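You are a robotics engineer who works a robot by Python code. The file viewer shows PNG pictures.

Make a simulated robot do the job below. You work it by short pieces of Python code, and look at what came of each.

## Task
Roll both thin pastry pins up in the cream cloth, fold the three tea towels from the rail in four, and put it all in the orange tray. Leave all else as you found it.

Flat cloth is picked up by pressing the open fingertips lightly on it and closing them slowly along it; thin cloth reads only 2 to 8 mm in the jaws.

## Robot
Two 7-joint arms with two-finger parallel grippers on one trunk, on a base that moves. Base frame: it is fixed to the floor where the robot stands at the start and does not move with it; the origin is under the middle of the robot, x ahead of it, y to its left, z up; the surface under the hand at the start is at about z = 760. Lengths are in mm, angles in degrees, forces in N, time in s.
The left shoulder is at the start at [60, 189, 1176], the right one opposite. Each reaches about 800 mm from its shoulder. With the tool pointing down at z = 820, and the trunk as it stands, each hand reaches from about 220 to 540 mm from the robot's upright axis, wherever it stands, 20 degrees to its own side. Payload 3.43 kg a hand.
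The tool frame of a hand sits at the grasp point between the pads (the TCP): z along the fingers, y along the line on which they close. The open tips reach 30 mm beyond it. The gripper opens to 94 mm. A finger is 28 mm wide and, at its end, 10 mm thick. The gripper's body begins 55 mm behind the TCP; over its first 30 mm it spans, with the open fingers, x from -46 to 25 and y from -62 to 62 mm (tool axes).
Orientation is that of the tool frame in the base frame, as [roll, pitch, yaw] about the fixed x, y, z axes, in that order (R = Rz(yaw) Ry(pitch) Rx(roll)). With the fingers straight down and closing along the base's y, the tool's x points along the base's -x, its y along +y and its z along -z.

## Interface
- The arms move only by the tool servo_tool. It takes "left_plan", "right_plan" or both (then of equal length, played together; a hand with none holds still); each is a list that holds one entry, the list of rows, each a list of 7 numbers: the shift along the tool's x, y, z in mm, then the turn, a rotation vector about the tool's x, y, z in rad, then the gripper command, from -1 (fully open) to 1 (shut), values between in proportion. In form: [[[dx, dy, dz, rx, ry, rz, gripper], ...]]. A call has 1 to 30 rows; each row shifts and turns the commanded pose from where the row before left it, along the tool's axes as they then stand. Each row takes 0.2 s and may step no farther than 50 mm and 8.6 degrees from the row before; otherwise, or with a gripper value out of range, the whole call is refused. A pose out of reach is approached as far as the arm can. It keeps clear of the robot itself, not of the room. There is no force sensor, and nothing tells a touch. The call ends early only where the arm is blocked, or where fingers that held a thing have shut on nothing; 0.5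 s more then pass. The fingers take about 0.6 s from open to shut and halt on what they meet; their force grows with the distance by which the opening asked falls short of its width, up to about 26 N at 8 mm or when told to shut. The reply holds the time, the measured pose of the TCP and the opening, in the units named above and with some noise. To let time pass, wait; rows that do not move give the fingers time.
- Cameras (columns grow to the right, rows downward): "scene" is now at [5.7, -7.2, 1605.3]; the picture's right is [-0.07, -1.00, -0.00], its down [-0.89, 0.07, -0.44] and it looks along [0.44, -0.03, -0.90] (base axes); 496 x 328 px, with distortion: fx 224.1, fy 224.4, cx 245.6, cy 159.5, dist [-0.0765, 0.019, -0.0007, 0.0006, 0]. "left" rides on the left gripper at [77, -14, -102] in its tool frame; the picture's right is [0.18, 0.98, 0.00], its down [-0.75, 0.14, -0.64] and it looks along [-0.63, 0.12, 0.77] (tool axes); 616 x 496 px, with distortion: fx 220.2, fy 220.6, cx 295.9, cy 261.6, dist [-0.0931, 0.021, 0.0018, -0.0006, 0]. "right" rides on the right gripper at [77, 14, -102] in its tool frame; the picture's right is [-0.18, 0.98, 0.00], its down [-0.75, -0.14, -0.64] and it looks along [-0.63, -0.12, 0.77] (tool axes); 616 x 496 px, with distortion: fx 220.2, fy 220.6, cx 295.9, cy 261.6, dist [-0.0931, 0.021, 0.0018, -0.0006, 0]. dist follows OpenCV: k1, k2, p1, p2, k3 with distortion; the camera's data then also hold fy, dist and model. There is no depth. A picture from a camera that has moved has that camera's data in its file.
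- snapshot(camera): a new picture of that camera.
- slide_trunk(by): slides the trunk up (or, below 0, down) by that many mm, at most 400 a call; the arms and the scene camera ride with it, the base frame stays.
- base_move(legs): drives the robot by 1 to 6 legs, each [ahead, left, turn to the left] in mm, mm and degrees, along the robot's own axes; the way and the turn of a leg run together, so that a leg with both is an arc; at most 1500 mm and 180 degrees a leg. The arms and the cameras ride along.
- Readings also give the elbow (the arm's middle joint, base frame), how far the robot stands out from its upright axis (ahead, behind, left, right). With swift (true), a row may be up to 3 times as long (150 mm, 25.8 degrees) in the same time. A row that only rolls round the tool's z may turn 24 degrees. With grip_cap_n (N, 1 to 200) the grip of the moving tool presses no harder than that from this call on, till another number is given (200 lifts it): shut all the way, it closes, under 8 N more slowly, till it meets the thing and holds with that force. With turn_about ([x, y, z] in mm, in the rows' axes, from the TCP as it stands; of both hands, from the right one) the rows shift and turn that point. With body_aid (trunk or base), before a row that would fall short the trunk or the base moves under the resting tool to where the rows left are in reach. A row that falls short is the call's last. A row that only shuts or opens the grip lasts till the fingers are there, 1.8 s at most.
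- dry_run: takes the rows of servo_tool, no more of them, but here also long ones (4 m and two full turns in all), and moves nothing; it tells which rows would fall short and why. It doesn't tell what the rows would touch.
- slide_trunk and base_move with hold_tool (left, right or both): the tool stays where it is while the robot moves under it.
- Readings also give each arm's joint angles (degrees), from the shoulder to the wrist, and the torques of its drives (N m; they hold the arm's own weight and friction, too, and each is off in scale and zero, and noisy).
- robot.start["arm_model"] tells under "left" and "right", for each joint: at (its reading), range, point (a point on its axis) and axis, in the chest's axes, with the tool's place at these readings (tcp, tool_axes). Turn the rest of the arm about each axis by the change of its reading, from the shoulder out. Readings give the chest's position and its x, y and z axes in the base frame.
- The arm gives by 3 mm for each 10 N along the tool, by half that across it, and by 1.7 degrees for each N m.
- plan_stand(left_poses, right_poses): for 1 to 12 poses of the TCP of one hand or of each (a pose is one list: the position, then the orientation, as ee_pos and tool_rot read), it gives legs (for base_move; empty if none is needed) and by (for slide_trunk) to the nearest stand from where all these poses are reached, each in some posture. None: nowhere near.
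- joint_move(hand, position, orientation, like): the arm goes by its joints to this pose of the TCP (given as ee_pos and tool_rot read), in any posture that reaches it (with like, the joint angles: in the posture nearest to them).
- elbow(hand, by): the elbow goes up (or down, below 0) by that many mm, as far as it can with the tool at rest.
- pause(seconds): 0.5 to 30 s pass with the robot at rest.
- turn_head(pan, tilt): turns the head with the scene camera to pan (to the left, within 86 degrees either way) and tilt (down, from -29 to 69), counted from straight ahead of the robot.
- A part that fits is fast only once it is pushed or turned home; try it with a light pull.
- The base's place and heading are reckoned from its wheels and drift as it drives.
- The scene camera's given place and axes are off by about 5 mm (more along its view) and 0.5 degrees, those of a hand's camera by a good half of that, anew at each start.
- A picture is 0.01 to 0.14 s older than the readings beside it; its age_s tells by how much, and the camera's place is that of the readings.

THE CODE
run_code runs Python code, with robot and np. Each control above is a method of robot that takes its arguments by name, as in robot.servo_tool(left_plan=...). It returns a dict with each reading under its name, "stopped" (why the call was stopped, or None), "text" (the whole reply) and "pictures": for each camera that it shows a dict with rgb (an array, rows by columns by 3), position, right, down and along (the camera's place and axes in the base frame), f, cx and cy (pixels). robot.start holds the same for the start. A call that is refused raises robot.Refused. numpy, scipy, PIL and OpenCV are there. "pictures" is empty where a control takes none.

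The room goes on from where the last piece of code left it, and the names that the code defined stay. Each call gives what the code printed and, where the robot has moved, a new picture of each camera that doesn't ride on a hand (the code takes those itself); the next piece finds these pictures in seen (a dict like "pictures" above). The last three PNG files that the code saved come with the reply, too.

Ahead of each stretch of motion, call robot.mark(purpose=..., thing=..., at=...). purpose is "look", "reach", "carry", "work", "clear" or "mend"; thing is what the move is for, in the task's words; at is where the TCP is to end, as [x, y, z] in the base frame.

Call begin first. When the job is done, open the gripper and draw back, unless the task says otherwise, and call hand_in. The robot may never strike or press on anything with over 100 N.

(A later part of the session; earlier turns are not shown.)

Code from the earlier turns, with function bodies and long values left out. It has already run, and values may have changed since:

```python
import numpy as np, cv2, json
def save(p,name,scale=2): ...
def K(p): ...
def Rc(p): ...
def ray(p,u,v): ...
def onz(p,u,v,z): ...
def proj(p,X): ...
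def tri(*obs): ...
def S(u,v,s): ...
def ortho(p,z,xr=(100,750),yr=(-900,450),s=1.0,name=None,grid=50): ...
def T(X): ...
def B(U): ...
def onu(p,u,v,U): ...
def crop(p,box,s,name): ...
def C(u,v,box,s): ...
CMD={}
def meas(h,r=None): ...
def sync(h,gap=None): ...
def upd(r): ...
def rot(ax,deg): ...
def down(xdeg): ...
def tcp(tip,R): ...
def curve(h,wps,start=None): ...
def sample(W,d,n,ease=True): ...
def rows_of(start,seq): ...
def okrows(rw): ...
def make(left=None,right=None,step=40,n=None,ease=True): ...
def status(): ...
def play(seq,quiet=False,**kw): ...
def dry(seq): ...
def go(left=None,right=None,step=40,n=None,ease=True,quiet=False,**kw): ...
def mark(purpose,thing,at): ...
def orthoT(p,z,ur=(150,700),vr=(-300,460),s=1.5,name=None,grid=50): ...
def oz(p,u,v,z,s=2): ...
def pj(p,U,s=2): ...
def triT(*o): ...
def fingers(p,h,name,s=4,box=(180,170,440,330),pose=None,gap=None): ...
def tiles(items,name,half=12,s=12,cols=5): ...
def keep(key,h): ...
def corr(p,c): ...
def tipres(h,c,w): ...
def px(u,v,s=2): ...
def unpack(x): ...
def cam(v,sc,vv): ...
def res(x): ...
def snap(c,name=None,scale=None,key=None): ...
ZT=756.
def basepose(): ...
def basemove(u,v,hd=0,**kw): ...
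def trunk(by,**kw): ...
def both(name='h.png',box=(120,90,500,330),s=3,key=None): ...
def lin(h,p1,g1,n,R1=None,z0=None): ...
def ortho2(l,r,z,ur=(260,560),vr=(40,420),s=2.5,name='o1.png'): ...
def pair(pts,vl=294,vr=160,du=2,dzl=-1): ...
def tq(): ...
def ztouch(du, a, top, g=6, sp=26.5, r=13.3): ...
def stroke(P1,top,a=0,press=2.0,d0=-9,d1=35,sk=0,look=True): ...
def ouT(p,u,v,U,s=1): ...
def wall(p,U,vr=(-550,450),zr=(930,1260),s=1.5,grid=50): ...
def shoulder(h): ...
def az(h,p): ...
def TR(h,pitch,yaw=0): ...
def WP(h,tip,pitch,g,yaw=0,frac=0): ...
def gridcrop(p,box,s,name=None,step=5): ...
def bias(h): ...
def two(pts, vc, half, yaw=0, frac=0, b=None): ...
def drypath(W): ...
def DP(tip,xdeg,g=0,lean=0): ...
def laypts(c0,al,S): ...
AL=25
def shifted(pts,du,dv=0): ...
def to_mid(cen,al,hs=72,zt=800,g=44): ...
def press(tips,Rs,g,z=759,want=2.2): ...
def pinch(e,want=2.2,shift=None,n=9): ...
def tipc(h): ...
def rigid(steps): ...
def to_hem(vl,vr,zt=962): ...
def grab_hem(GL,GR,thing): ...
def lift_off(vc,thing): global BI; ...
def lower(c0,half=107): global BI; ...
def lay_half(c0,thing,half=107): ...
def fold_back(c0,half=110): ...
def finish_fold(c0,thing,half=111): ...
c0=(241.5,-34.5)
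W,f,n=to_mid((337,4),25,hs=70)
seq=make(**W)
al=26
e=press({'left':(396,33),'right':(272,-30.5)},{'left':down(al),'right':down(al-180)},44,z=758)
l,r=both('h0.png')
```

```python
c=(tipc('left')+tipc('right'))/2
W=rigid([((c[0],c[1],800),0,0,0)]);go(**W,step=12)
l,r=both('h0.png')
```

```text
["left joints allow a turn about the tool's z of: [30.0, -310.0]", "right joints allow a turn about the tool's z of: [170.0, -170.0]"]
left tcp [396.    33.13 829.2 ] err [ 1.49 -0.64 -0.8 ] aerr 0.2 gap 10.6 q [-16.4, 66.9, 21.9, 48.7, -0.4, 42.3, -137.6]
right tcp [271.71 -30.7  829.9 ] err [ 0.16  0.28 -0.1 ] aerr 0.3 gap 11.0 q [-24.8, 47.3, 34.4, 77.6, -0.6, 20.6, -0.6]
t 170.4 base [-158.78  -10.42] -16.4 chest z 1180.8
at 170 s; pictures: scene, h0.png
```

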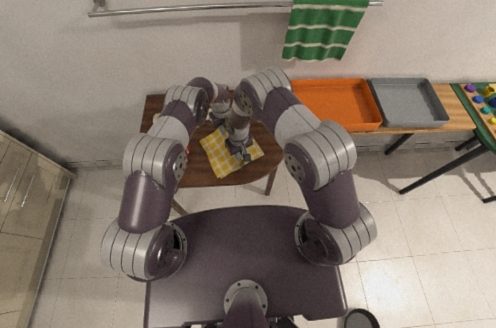

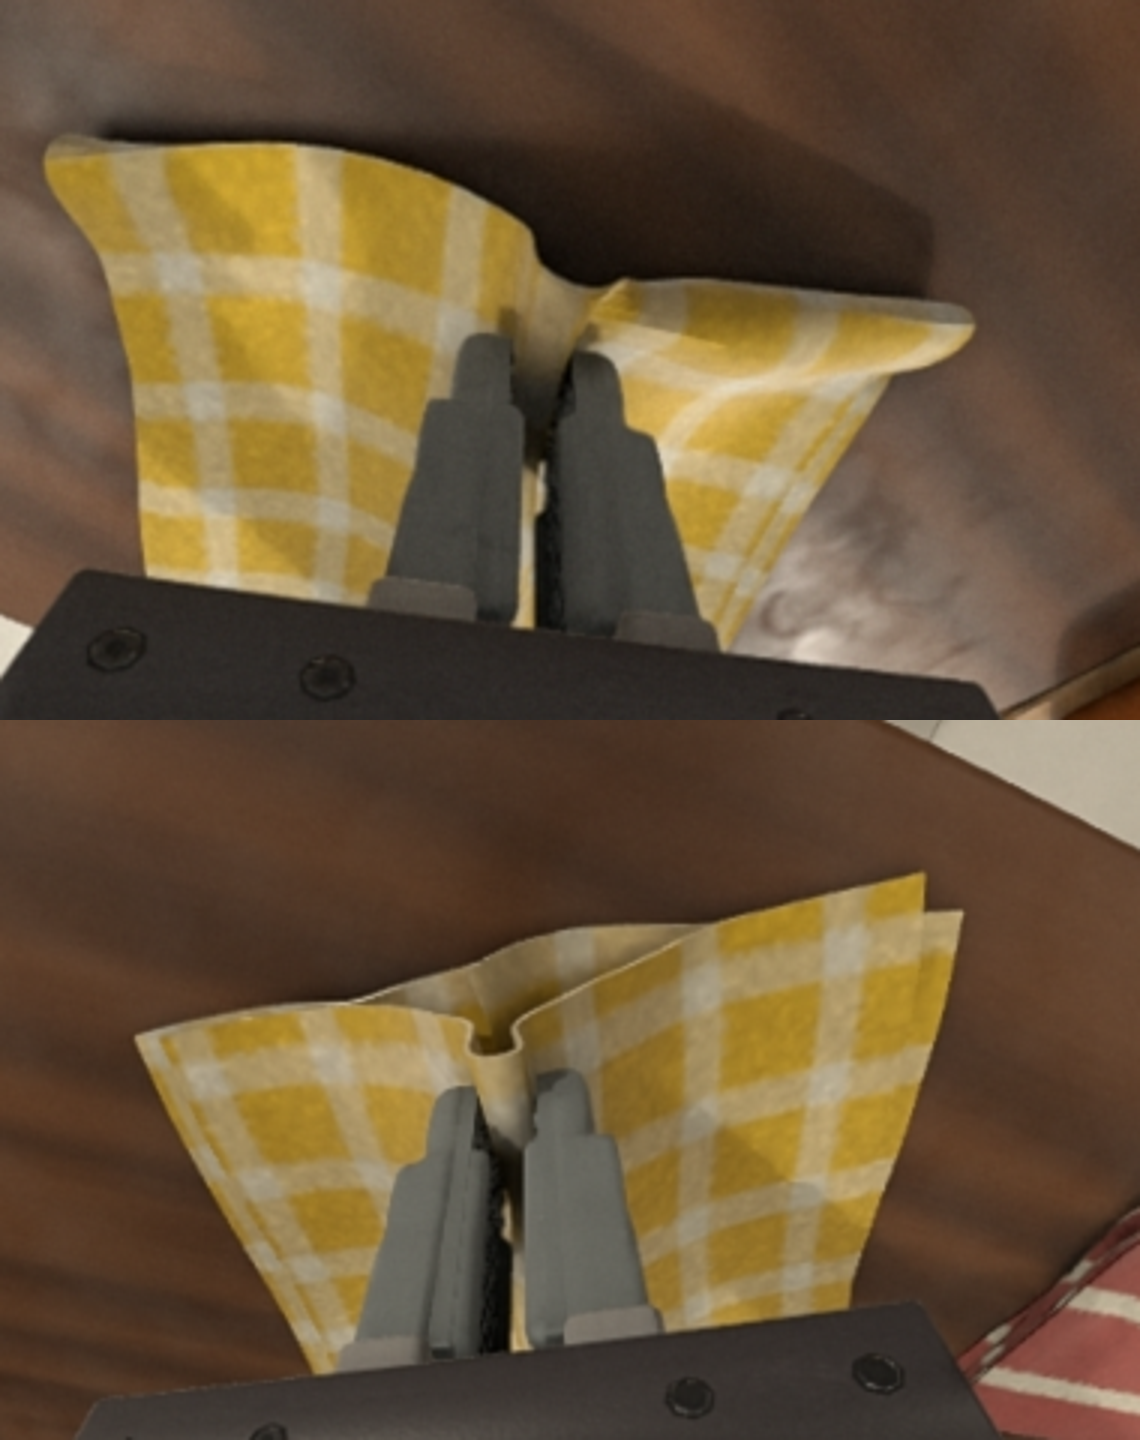

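```python
mark('mend','yellow tea towel',CMD['right'][0]-[0,0,40])
W=rigid([((c[0],c[1],760.5),0,0,0)]);go(**W,step=11)
l,r=both('h0.png')
```

```text
["left joints allow a turn about the tool's z of: [30.0, -310.0]", "right joints allow a turn about the tool's z of: [170.0, -170.0]"]
left tcp [396.1   33.48 790.5 ] err [ 1.6 -0.3  0. ] aerr 0.2 gap 10.6 q [-16.3, 74.5, 20.2, 43.8, -0.4, 41.4, -137.7]
right tcp [272.41 -30.59 792.8 ] err [0.86 0.38 2.3 ] aerr 0.3 gap 11.0 q [-24.8, 54.0, 34.4, 72.9, -0.7, 18.7, -0.6]
t 171.8 base [-158.78  -10.42] -16.4 chest z 1181.0
at 172 s; pictures: scene, h0.png
```

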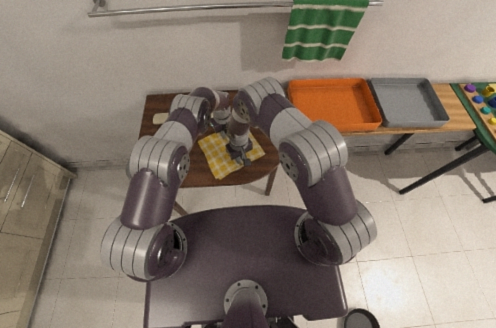

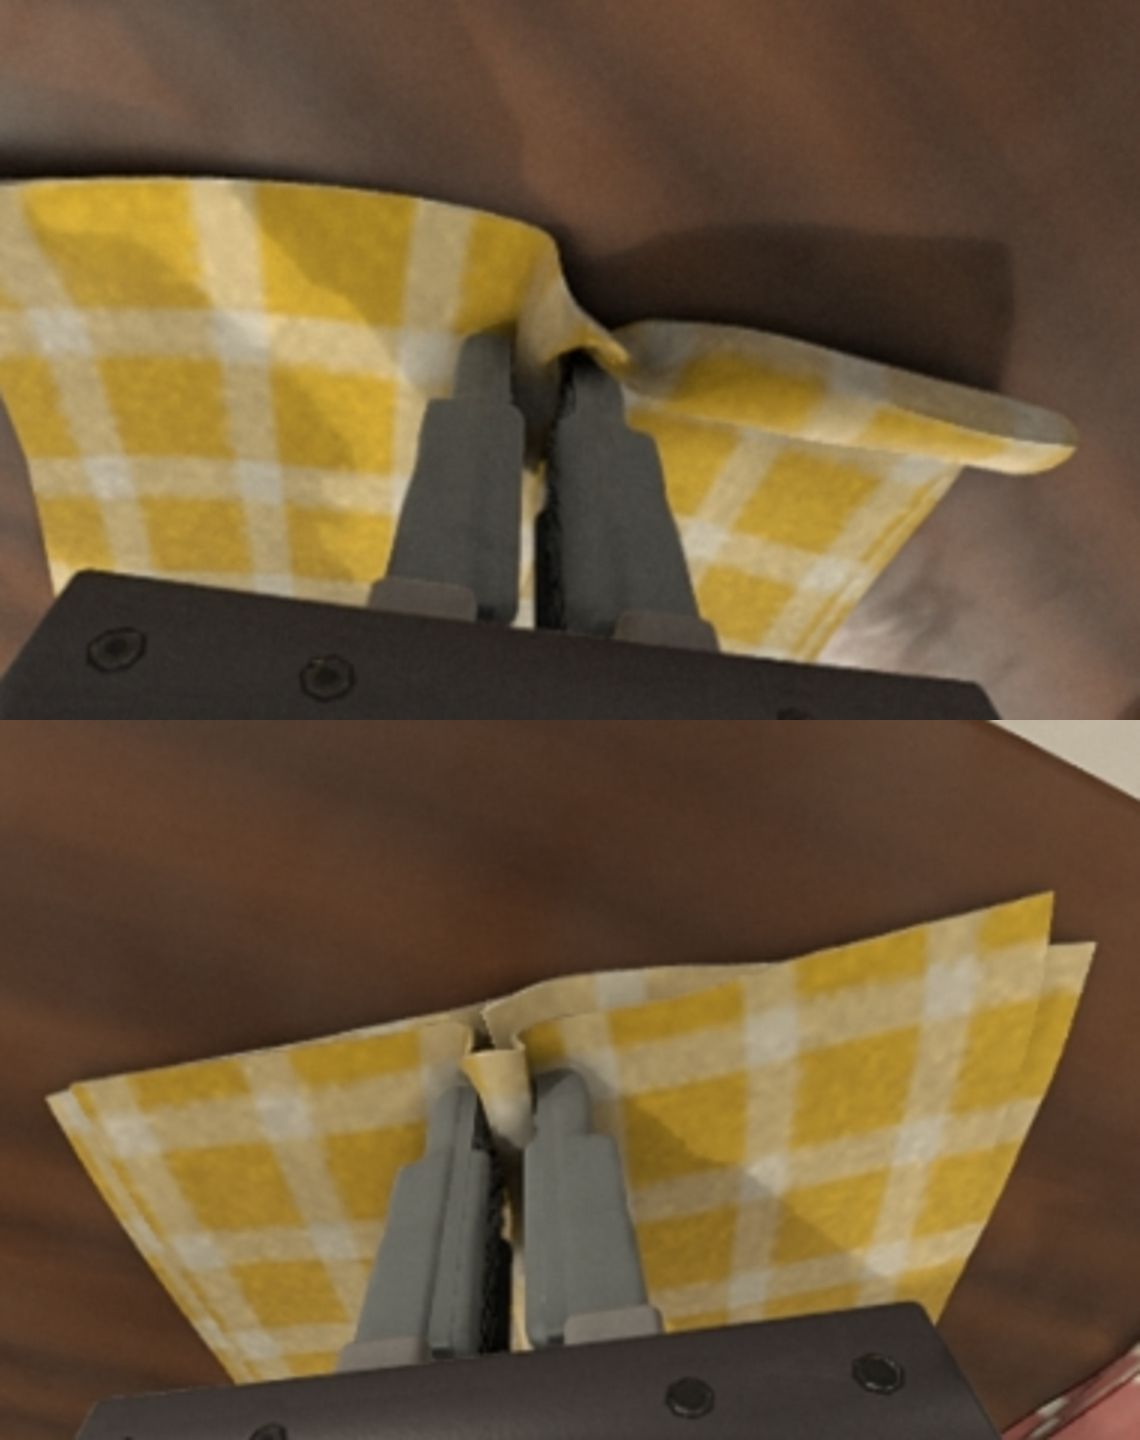

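```python
seq={}
p=CMD['left'][0].copy();seq['left']=lin('left',p-[0,0,2.7],54,9,z0=p[2]-2.2)
p=CMD['right'][0].copy();seq['right']=lin('right',p-[0,0,2.5],54,9,z0=p[2]-0.5)
for h in seq:
    for i,w in enumerate(seq[h]): w[2]=12+(54-12)*(i+1)/9
play(seq)
l,r=both('h0.png',box=(80,90,540,330),s=2.6)
```

```text
["left joints allow a turn about the tool's z of: [30.0, -310.0]", "right joints allow a turn about the tool's z of: [170.0, -170.0]"]
left tcp [396.51  32.45 789.6 ] err [ 2.   -1.33  1.8 ] aerr 0.4 gap 53.8 q [-16.4, 75.0, 19.9, 43.3, -0.3, 41.5, -137.7]
right tcp [271.53 -30.44 789.6 ] err [-0.02  0.54  1.6 ] aerr 0.3 gap 53.9 q [-24.8, 54.7, 34.3, 72.5, -0.3, 18.7, -0.6]
t 173.6 base [-158.78  -10.42] -16.4 chest z 1180.8
at 174 s; pictures: scene, h0.png
```

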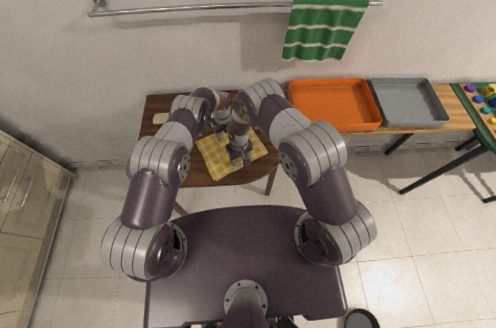

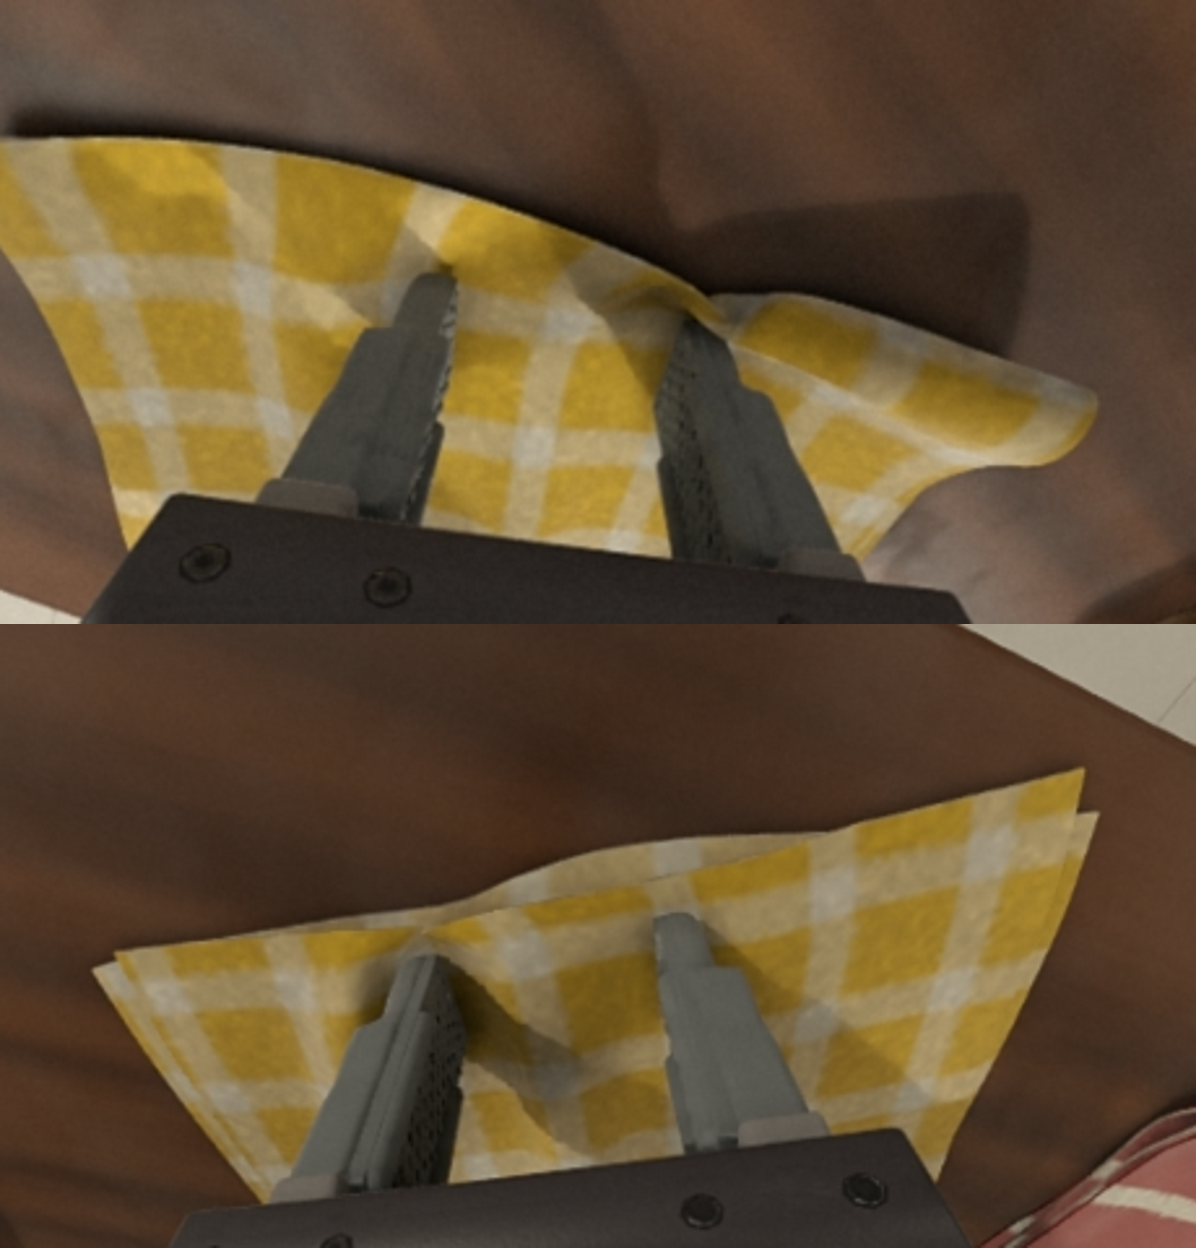

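```python
c=(tipc('left')+tipc('right'))/2
W=rigid([((c[0],c[1],785),0,0,54)]);go(**W,n=2,quiet=True)
l,r=both('h0.png',box=(80,90,540,330),s=2.6)
ortho2(l,r,ZT+4,(140,520),(-200,200),2)
```

```text
["left joints allow a turn about the tool's z of: [30.0, -310.0]", "right joints allow a turn about the tool's z of: [170.0, -170.0]"]
at 175 s; pictures: scene, h0.png, o1.png
```

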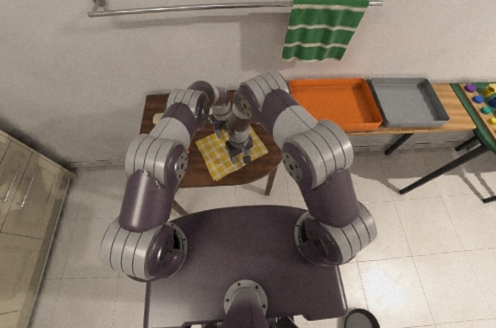

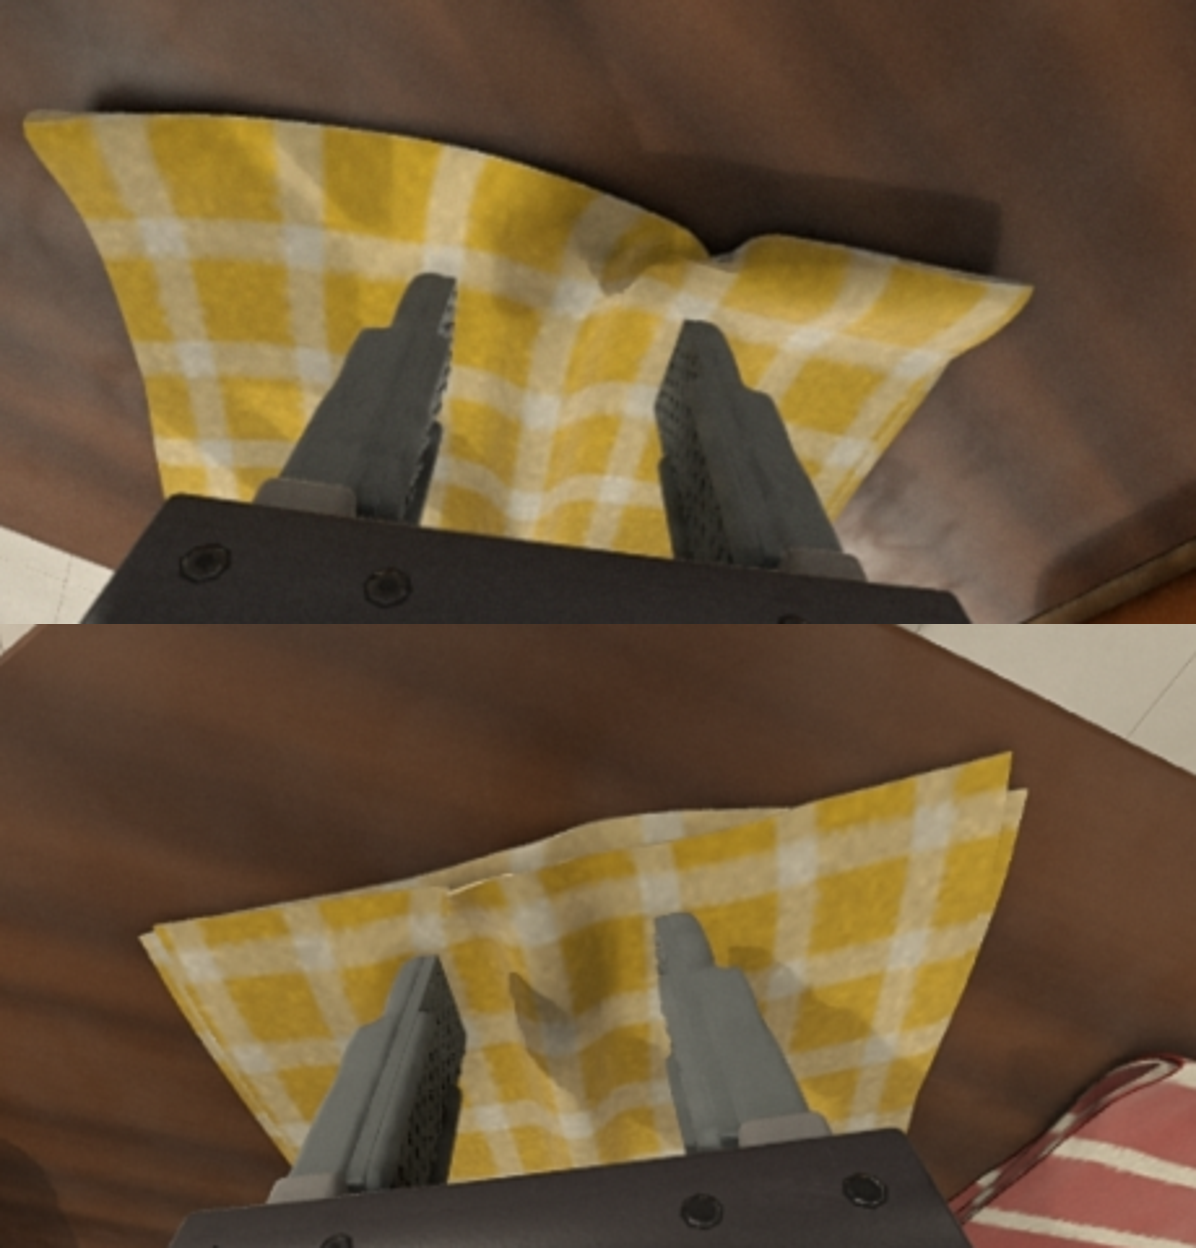

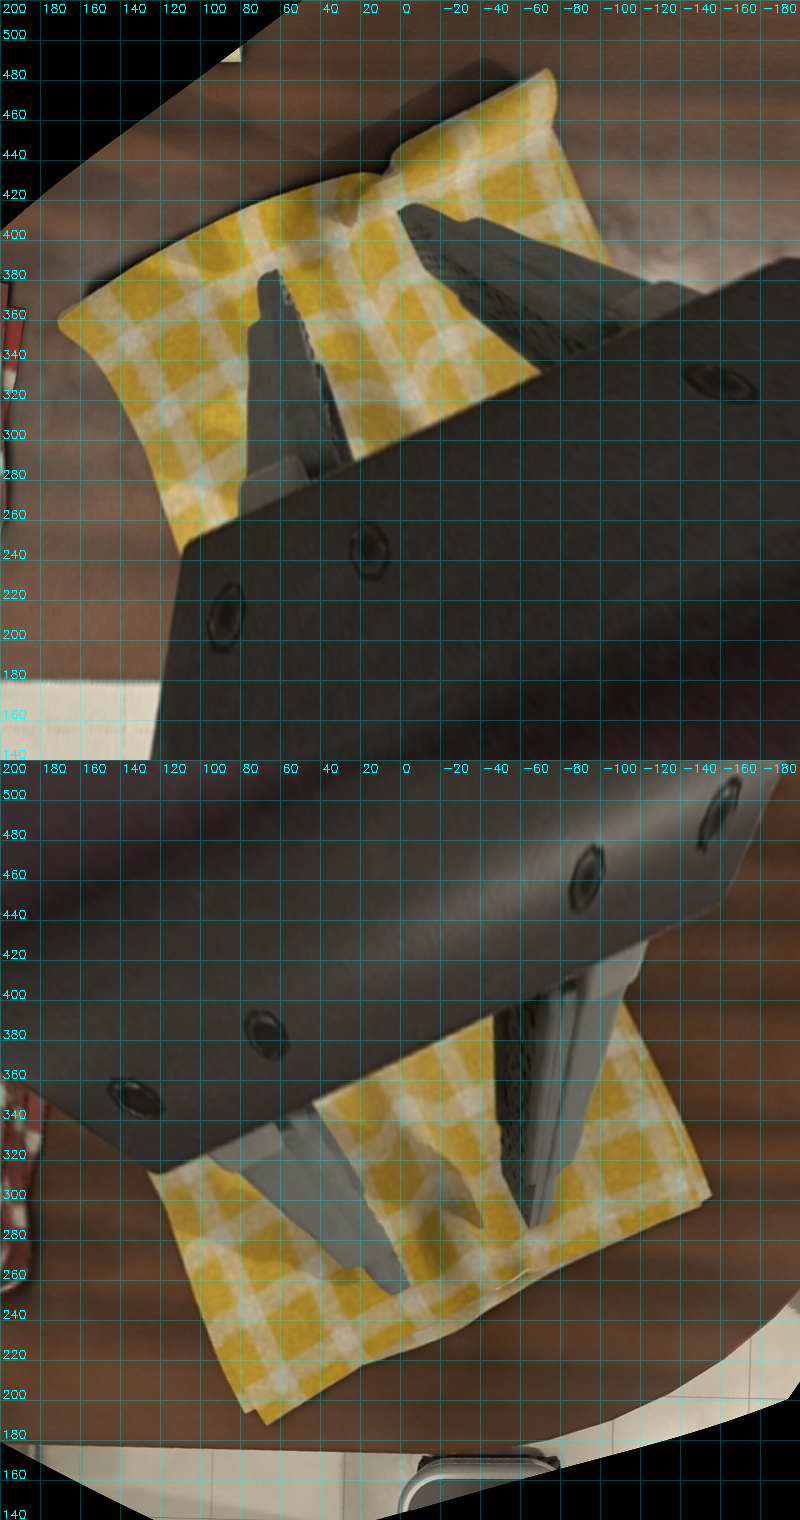

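```python
mark('mend','yellow tea towel',[271,-23,789])
e=press({'left':(391,39),'right':(270.8,-23.3)},{'left':down(al),'right':down(al-180)},52,z=757.5)
l,r=both('h0.png')
if min(e.values())>0.6:
    pinch(e,want=2.4,n=10)
l,r=both('h1.png')
```

```text
["left joints allow a turn about the tool's z of: [30.0, -310.0]", "right joints allow a turn about the tool's z of: [170.0, -170.0]"]
press err {'left': np.float64(2.2999999999999545), 'right': np.float64(2.099999999999909)} touch z {'left': np.float64(759.8), 'right': np.float64(759.6)}
["left joints allow a turn about the tool's z of: [30.0, -310.0]", "right joints allow a turn about the tool's z of: [170.0, -170.0]"]
left tcp [392.67  38.72 789.5 ] err [ 3.07 -0.95  2.  ] aerr 0.3 gap 3.4 q [-15.8, 73.5, 21.1, 45.0, -0.1, 40.2, -138.1]
right tcp [271.43 -23.06 790.  ] err [0.72 0.39 3.  ] aerr 0.2 gap 8.5 q [-25.8, 54.8, 34.1, 72.1, -0.5, 18.6, 0.4]
t 184.6 base [-158.78  -10.42] -16.4 chest z 1180.9
at 185 s; pictures: scene, h0.png, h1.png
```

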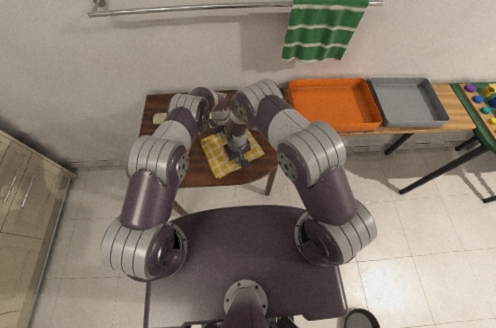

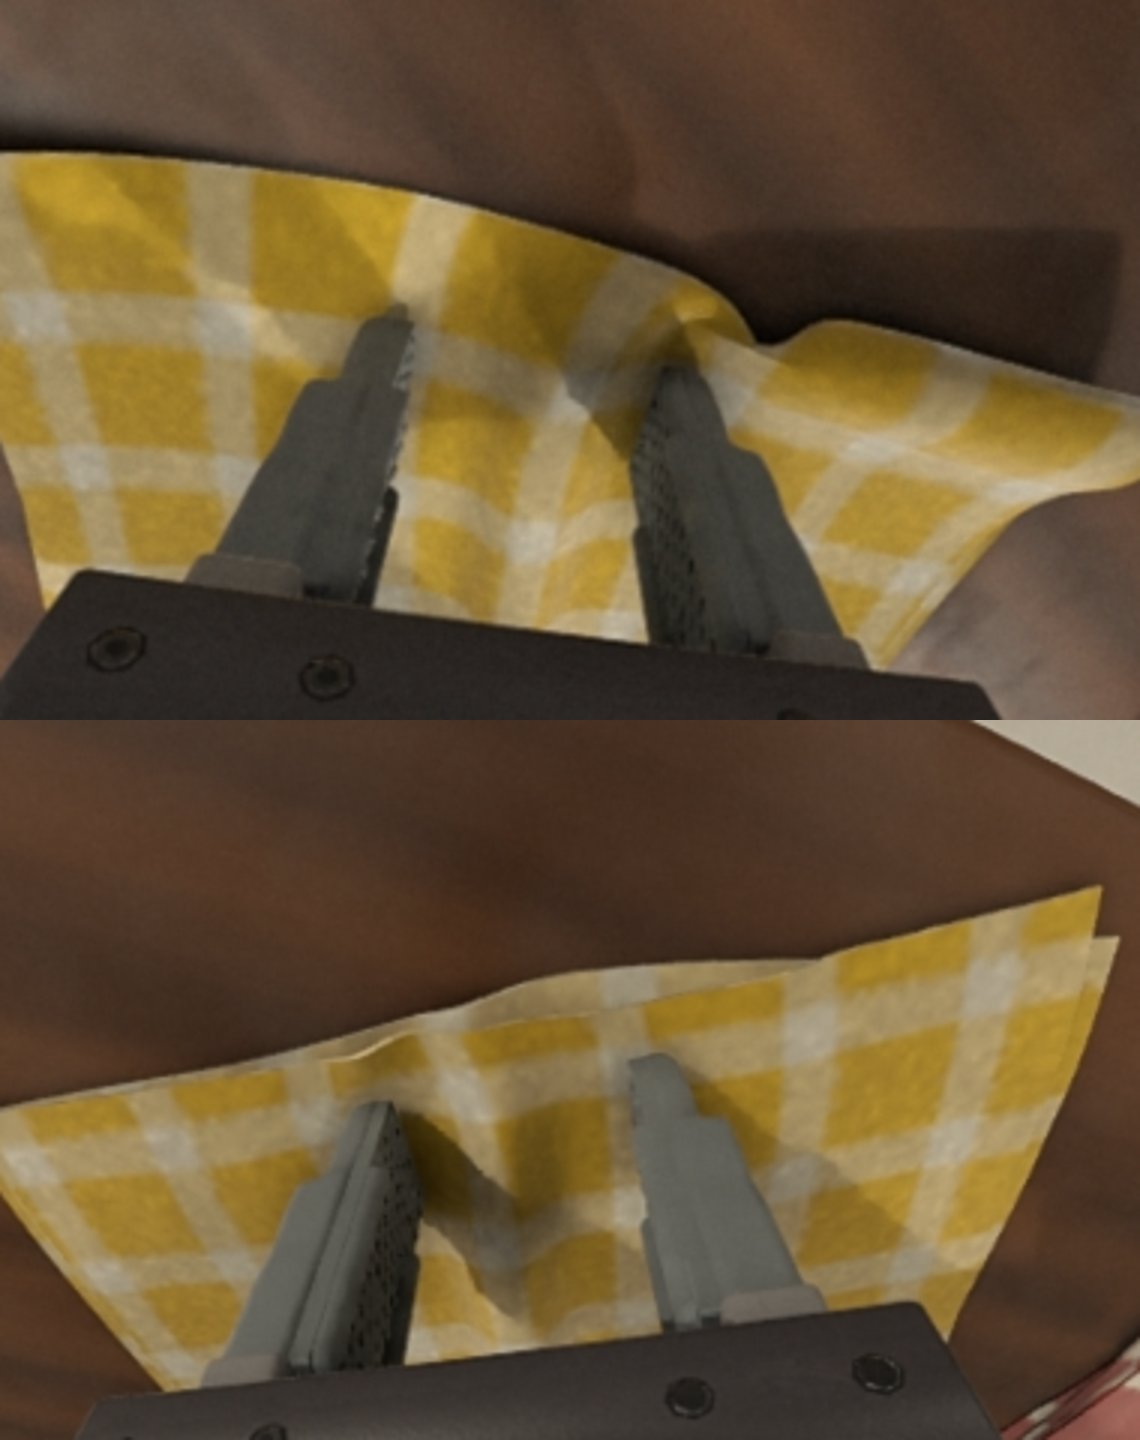

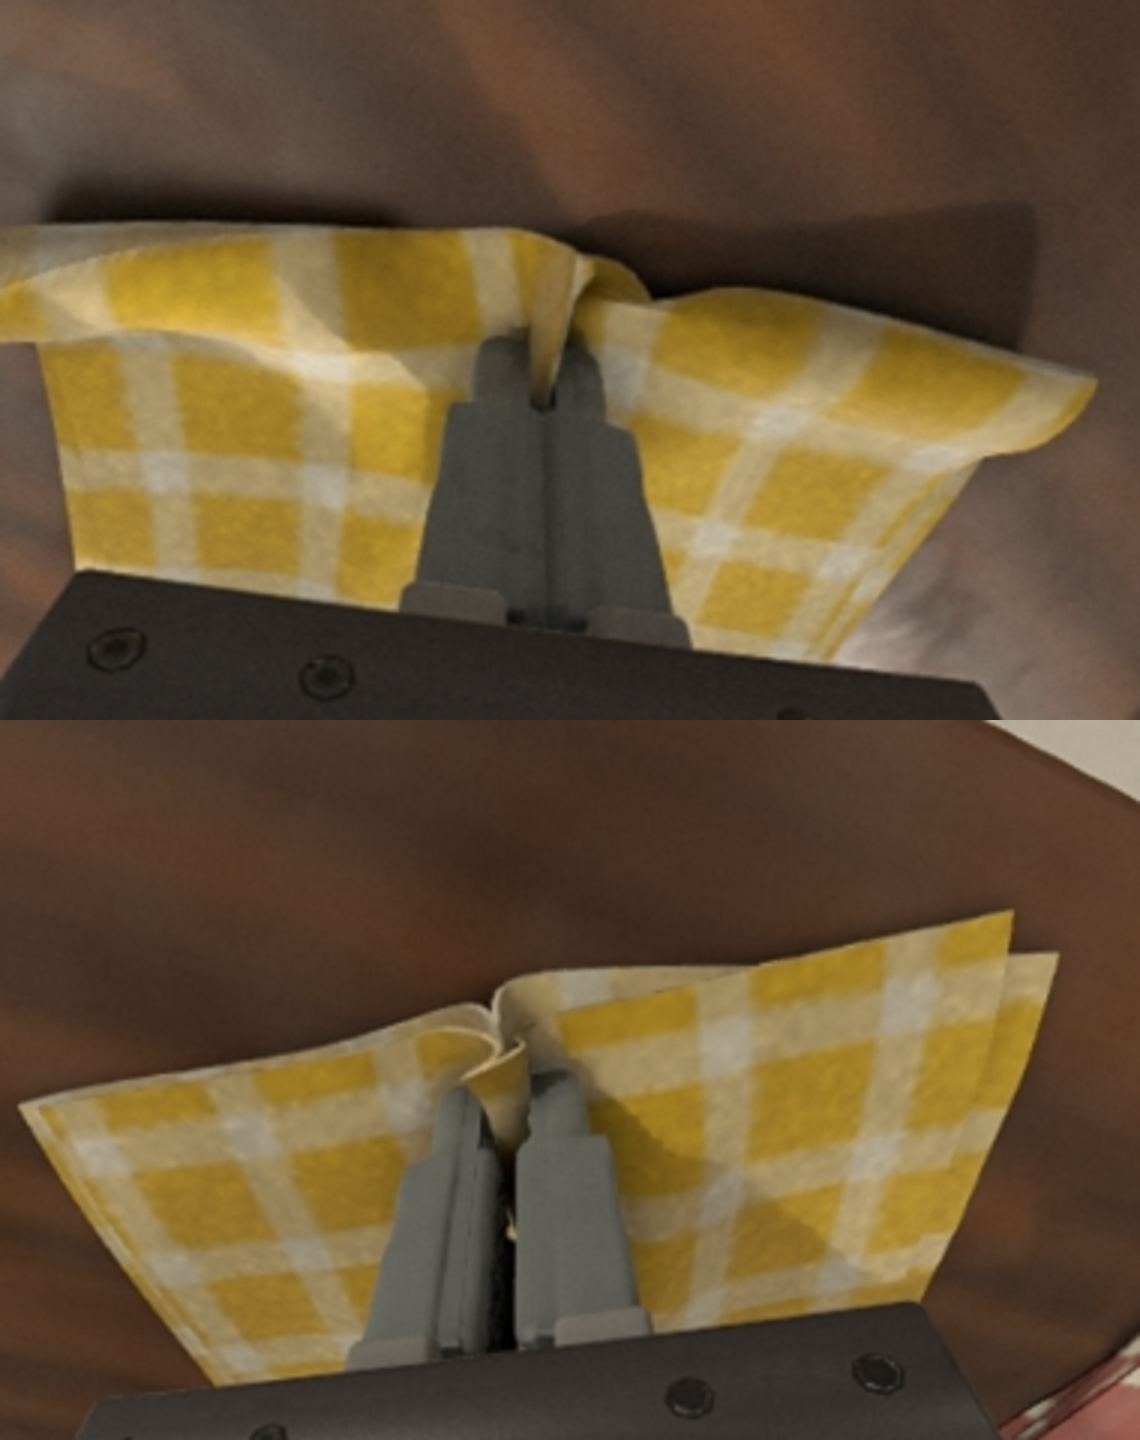

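```python
c=(tipc('left')+tipc('right'))/2
mark('work','yellow tea towel',[271,-23,920])
W=rigid([((c[0],c[1],778),0,0,0)]);go(**W,n=3)
l,r=both('h0.png')
```

```text
["left joints allow a turn about the tool's z of: [30.0, -310.0]", "right joints allow a turn about the tool's z of: [170.0, -170.0]"]
left tcp [391.5   39.52 807.4 ] err [ 1.89 -0.15 -0.6 ] aerr 0.2 gap 3.2 q [-15.8, 69.5, 22.2, 47.8, -0.1, 40.5, -138.1]
right tcp [270.64 -22.88 808.8 ] err [-0.06  0.58  0.8 ] aerr 0.2 gap 3.5 q [-25.7, 51.1, 34.4, 74.8, 0.0, 19.3, -0.1]
t 185.7 base [-158.78  -10.42] -16.4 chest z 1180.8
at 186 s; pictures: scene, h0.png
```

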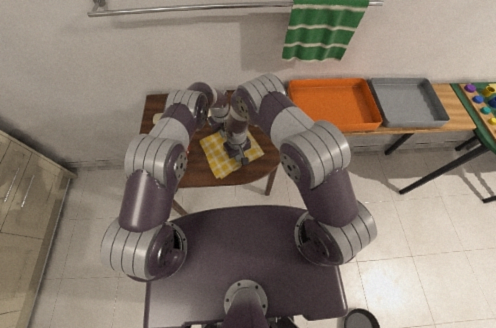

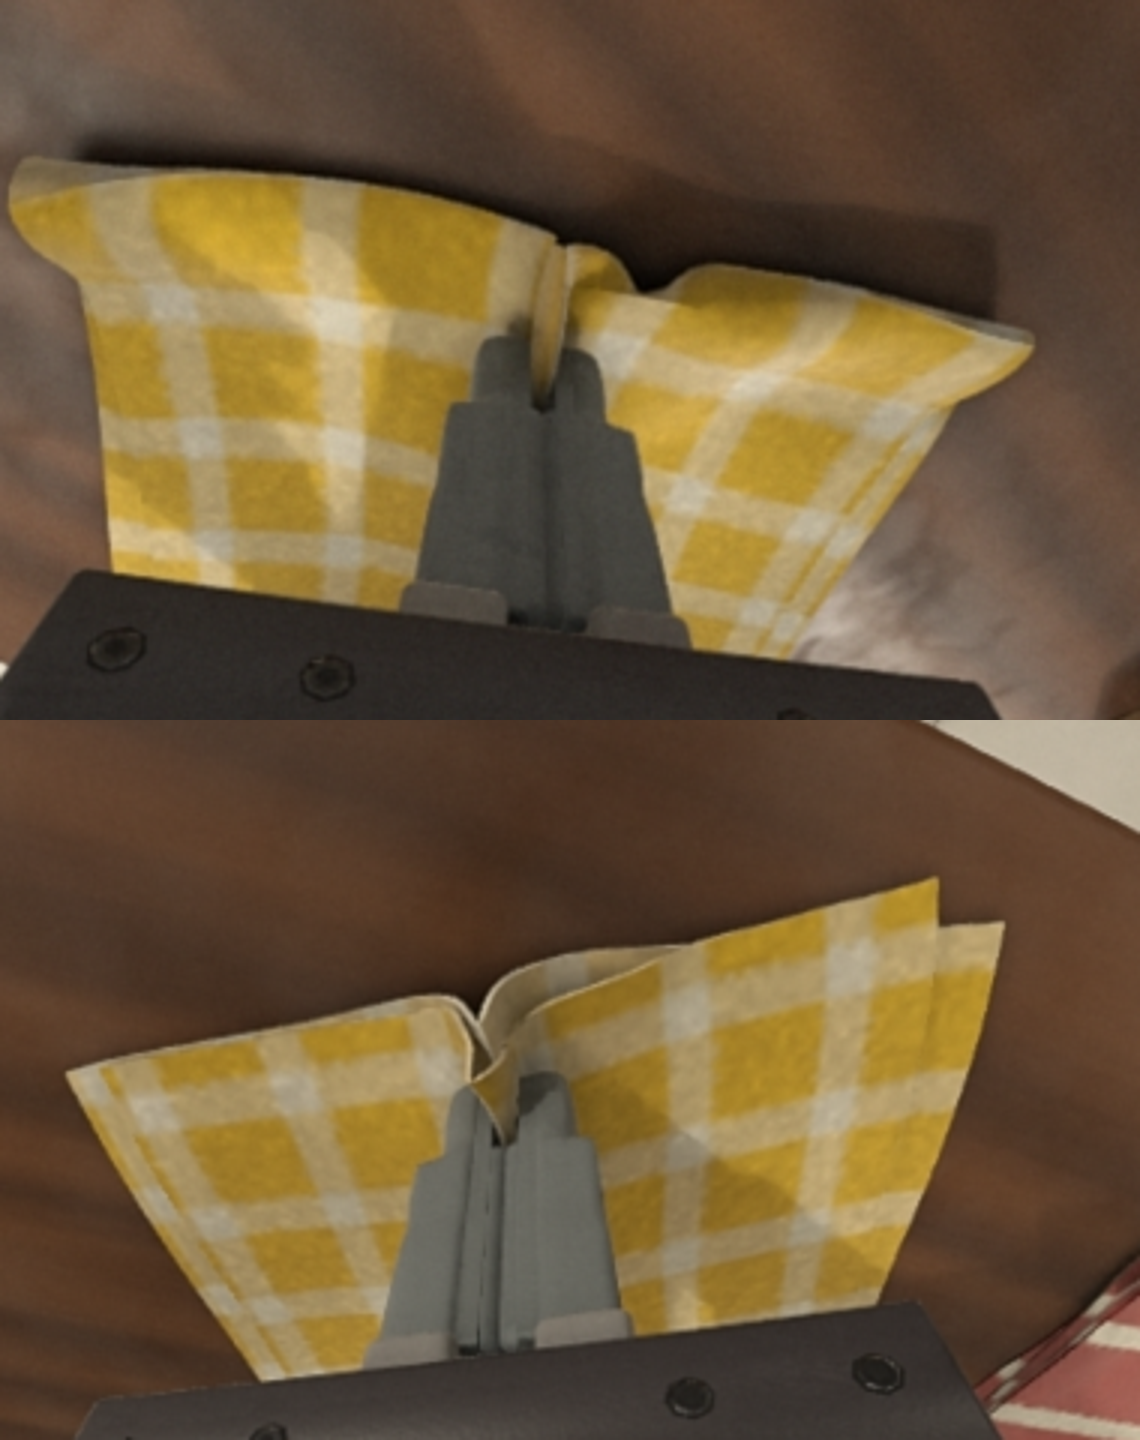

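```python
c=(tipc('left')+tipc('right'))/2;d_=tipc('left')-tipc('right');turn=89-np.degrees(np.arctan2(d_[1],d_[0]));print(turn)
W=rigid([((c[0],c[1],835),0,0,0),((c[0]+6,c[1],886),8,0,0),((375,0,895),42,-4,0),((420,-8,892),turn,-12,0)])
seq=make(**W,step=25)
if 'every row' in dry(seq):
    play(seq)
    mark('carry','yellow tea towel',[625,-110,915])
    r=basemove(-45,-44)
    l=snap('left','l.png',1.5);r=snap('right','r.png',1.5);sc_=snap('scene');crop(sc_,(160,60,330,190),7,'c1.png')
    print(tipc('left'),tipc('right'))
```

```text
61.03595621370485
17 rows: every row is in reach
["left joints allow a turn about the tool's z of: [90.0, -240.0]", "right joints allow a turn about the tool's z of: [240.0, -100.0]"]
left tcp [416.92  58.63 921.  ] err [ 1.98 -0.78 -0.34] aerr 0.2 gap 3.1 q [-14.1, 46.4, 28.1, 63.0, -5.5, 30.7, -74.7]
right tcp [412.67 -75.61 921.4 ] err [ 0.08 -0.42  0.06] aerr 0.2 gap 3.5 q [-15.2, 47.9, 23.8, 67.3, -7.3, 29.5, -65.8]
t 189.5 base [-158.78  -10.42] -16.4 chest z 1180.8
leg [113.7 -33.7  -0.1] None
left tcp [531.07  23.6  921.2 ] err [0. 0. 0.] aerr 0.0 gap 3.1 q [-14.1, 46.3, 28.1, 63.1, -5.4, 30.6, -74.8]
right tcp [ 526.67 -110.15  921.7 ] err [0. 0. 0.] aerr 0.0 gap 3.5 q [-15.2, 47.7, 23.8, 67.4, -7.2, 29.5, -65.6]
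t 191.4 base [-46.86 -46.73] -16.7 chest z 1180.6
[537.36  23.52 891.87] [ 532.96 -110.35  892.37]
at 192 s; pictures: scene, l.png, r.png, c1.png
```

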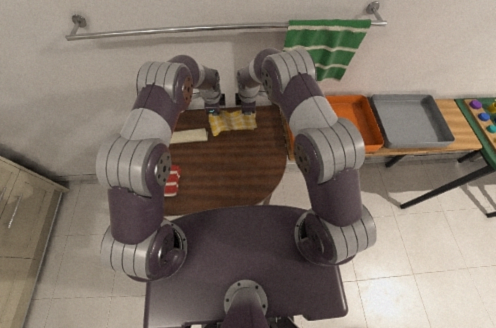

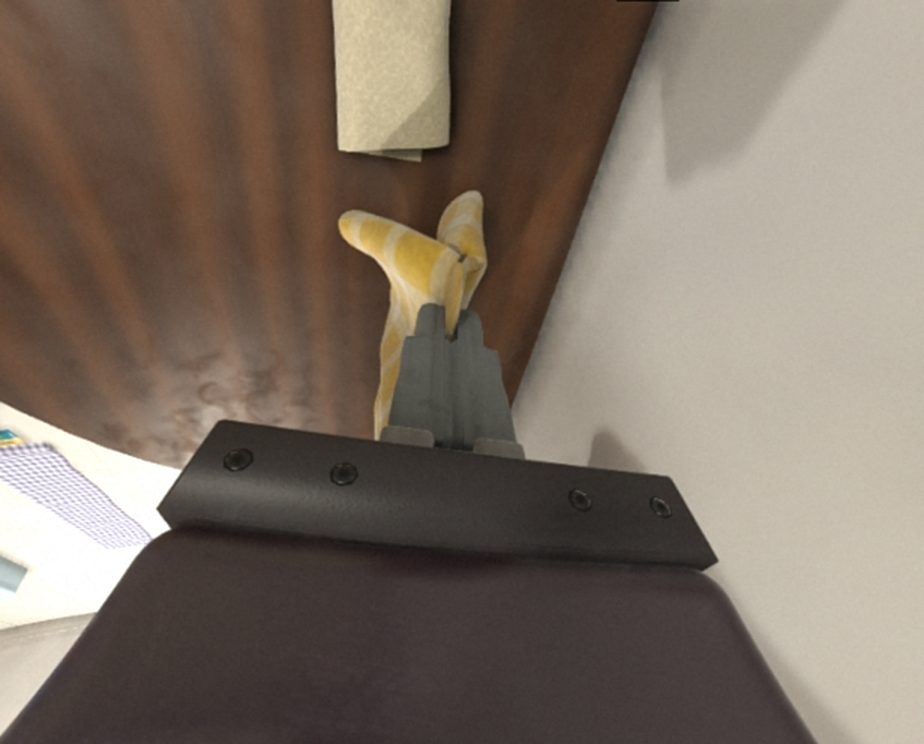

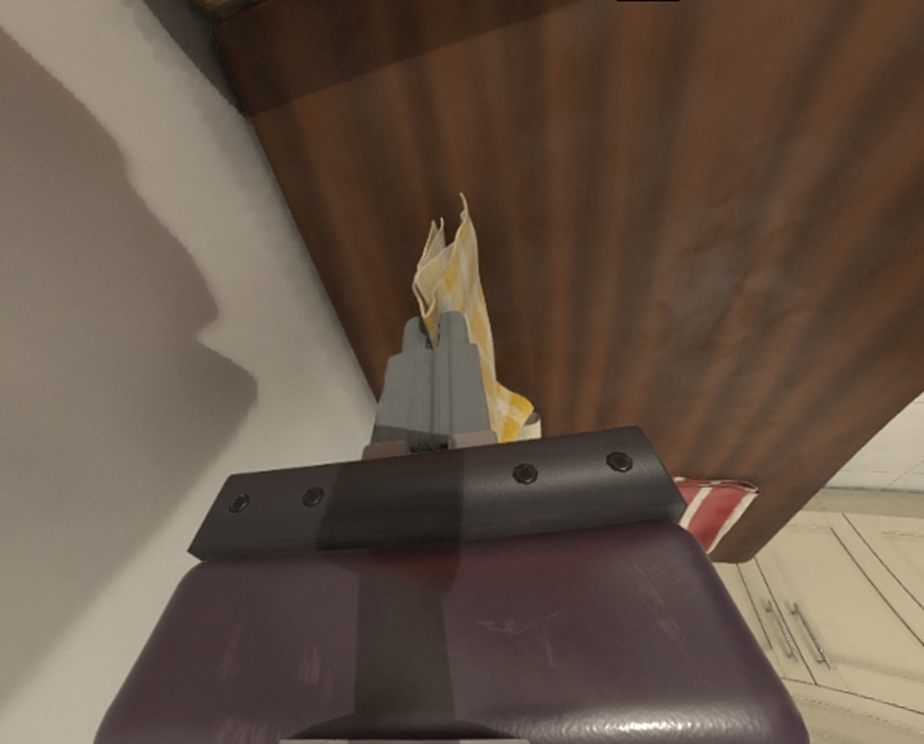

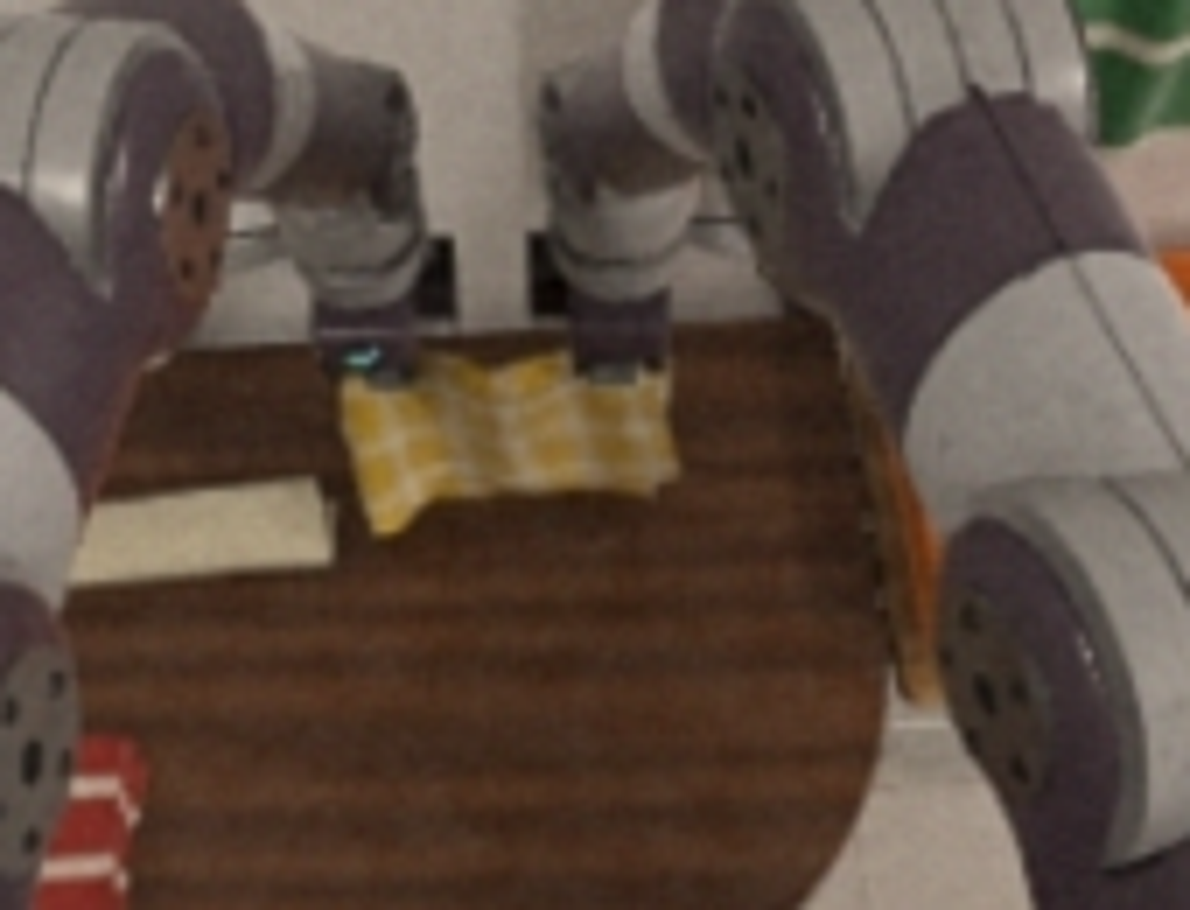

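```python
W1=rigid([((600,-42,888),1,-10,0),((644,-42,874),1,-17,0)])
seq=make(**W1,step=28)
if 'every row' in dry(seq):
    play(seq,quiet=True)
    W=rigid([((626,-42,858),0,2,0),((575,-42,834),0,7,0),((528,-42,796),0,13,0),((496,-42,769),0,16,0)])
    seq=make(**W,step=16)
    if 'every row' in dry(seq):
        mark('work','yellow tea towel',W['right'][-1][0]);play(seq)
    l,r=both('h0.png',box=(100,60,560,330),s=2.6)
```

```text
5 rows: every row is in reach
["left joints allow a turn about the tool's z of: [110.0, -240.0]", "right joints allow a turn about the tool's z of: [240.0, -120.0]"]
12 rows: every row is in reach
["left joints allow a turn about the tool's z of: [110.0, -240.0]", "right joints allow a turn about the tool's z of: [230.0, -120.0]"]
left tcp [490.36  25.1  798.6 ] err [0.14 0.16 0.38] aerr 0.3 gap 3.2 q [-15.4, 57.0, 35.5, 60.9, -14.7, 14.0, -63.2]
right tcp [ 488.36 -108.99  799.1 ] err [ 0.2  -0.12  0.88] aerr 0.1 gap 3.6 q [-16.7, 58.8, 31.3, 64.2, -17.3, 13.6, -54.6]
t 198.1 base [-46.86 -46.73] -16.7 chest z 1180.7
at 198 s; pictures: scene, h0.png
```

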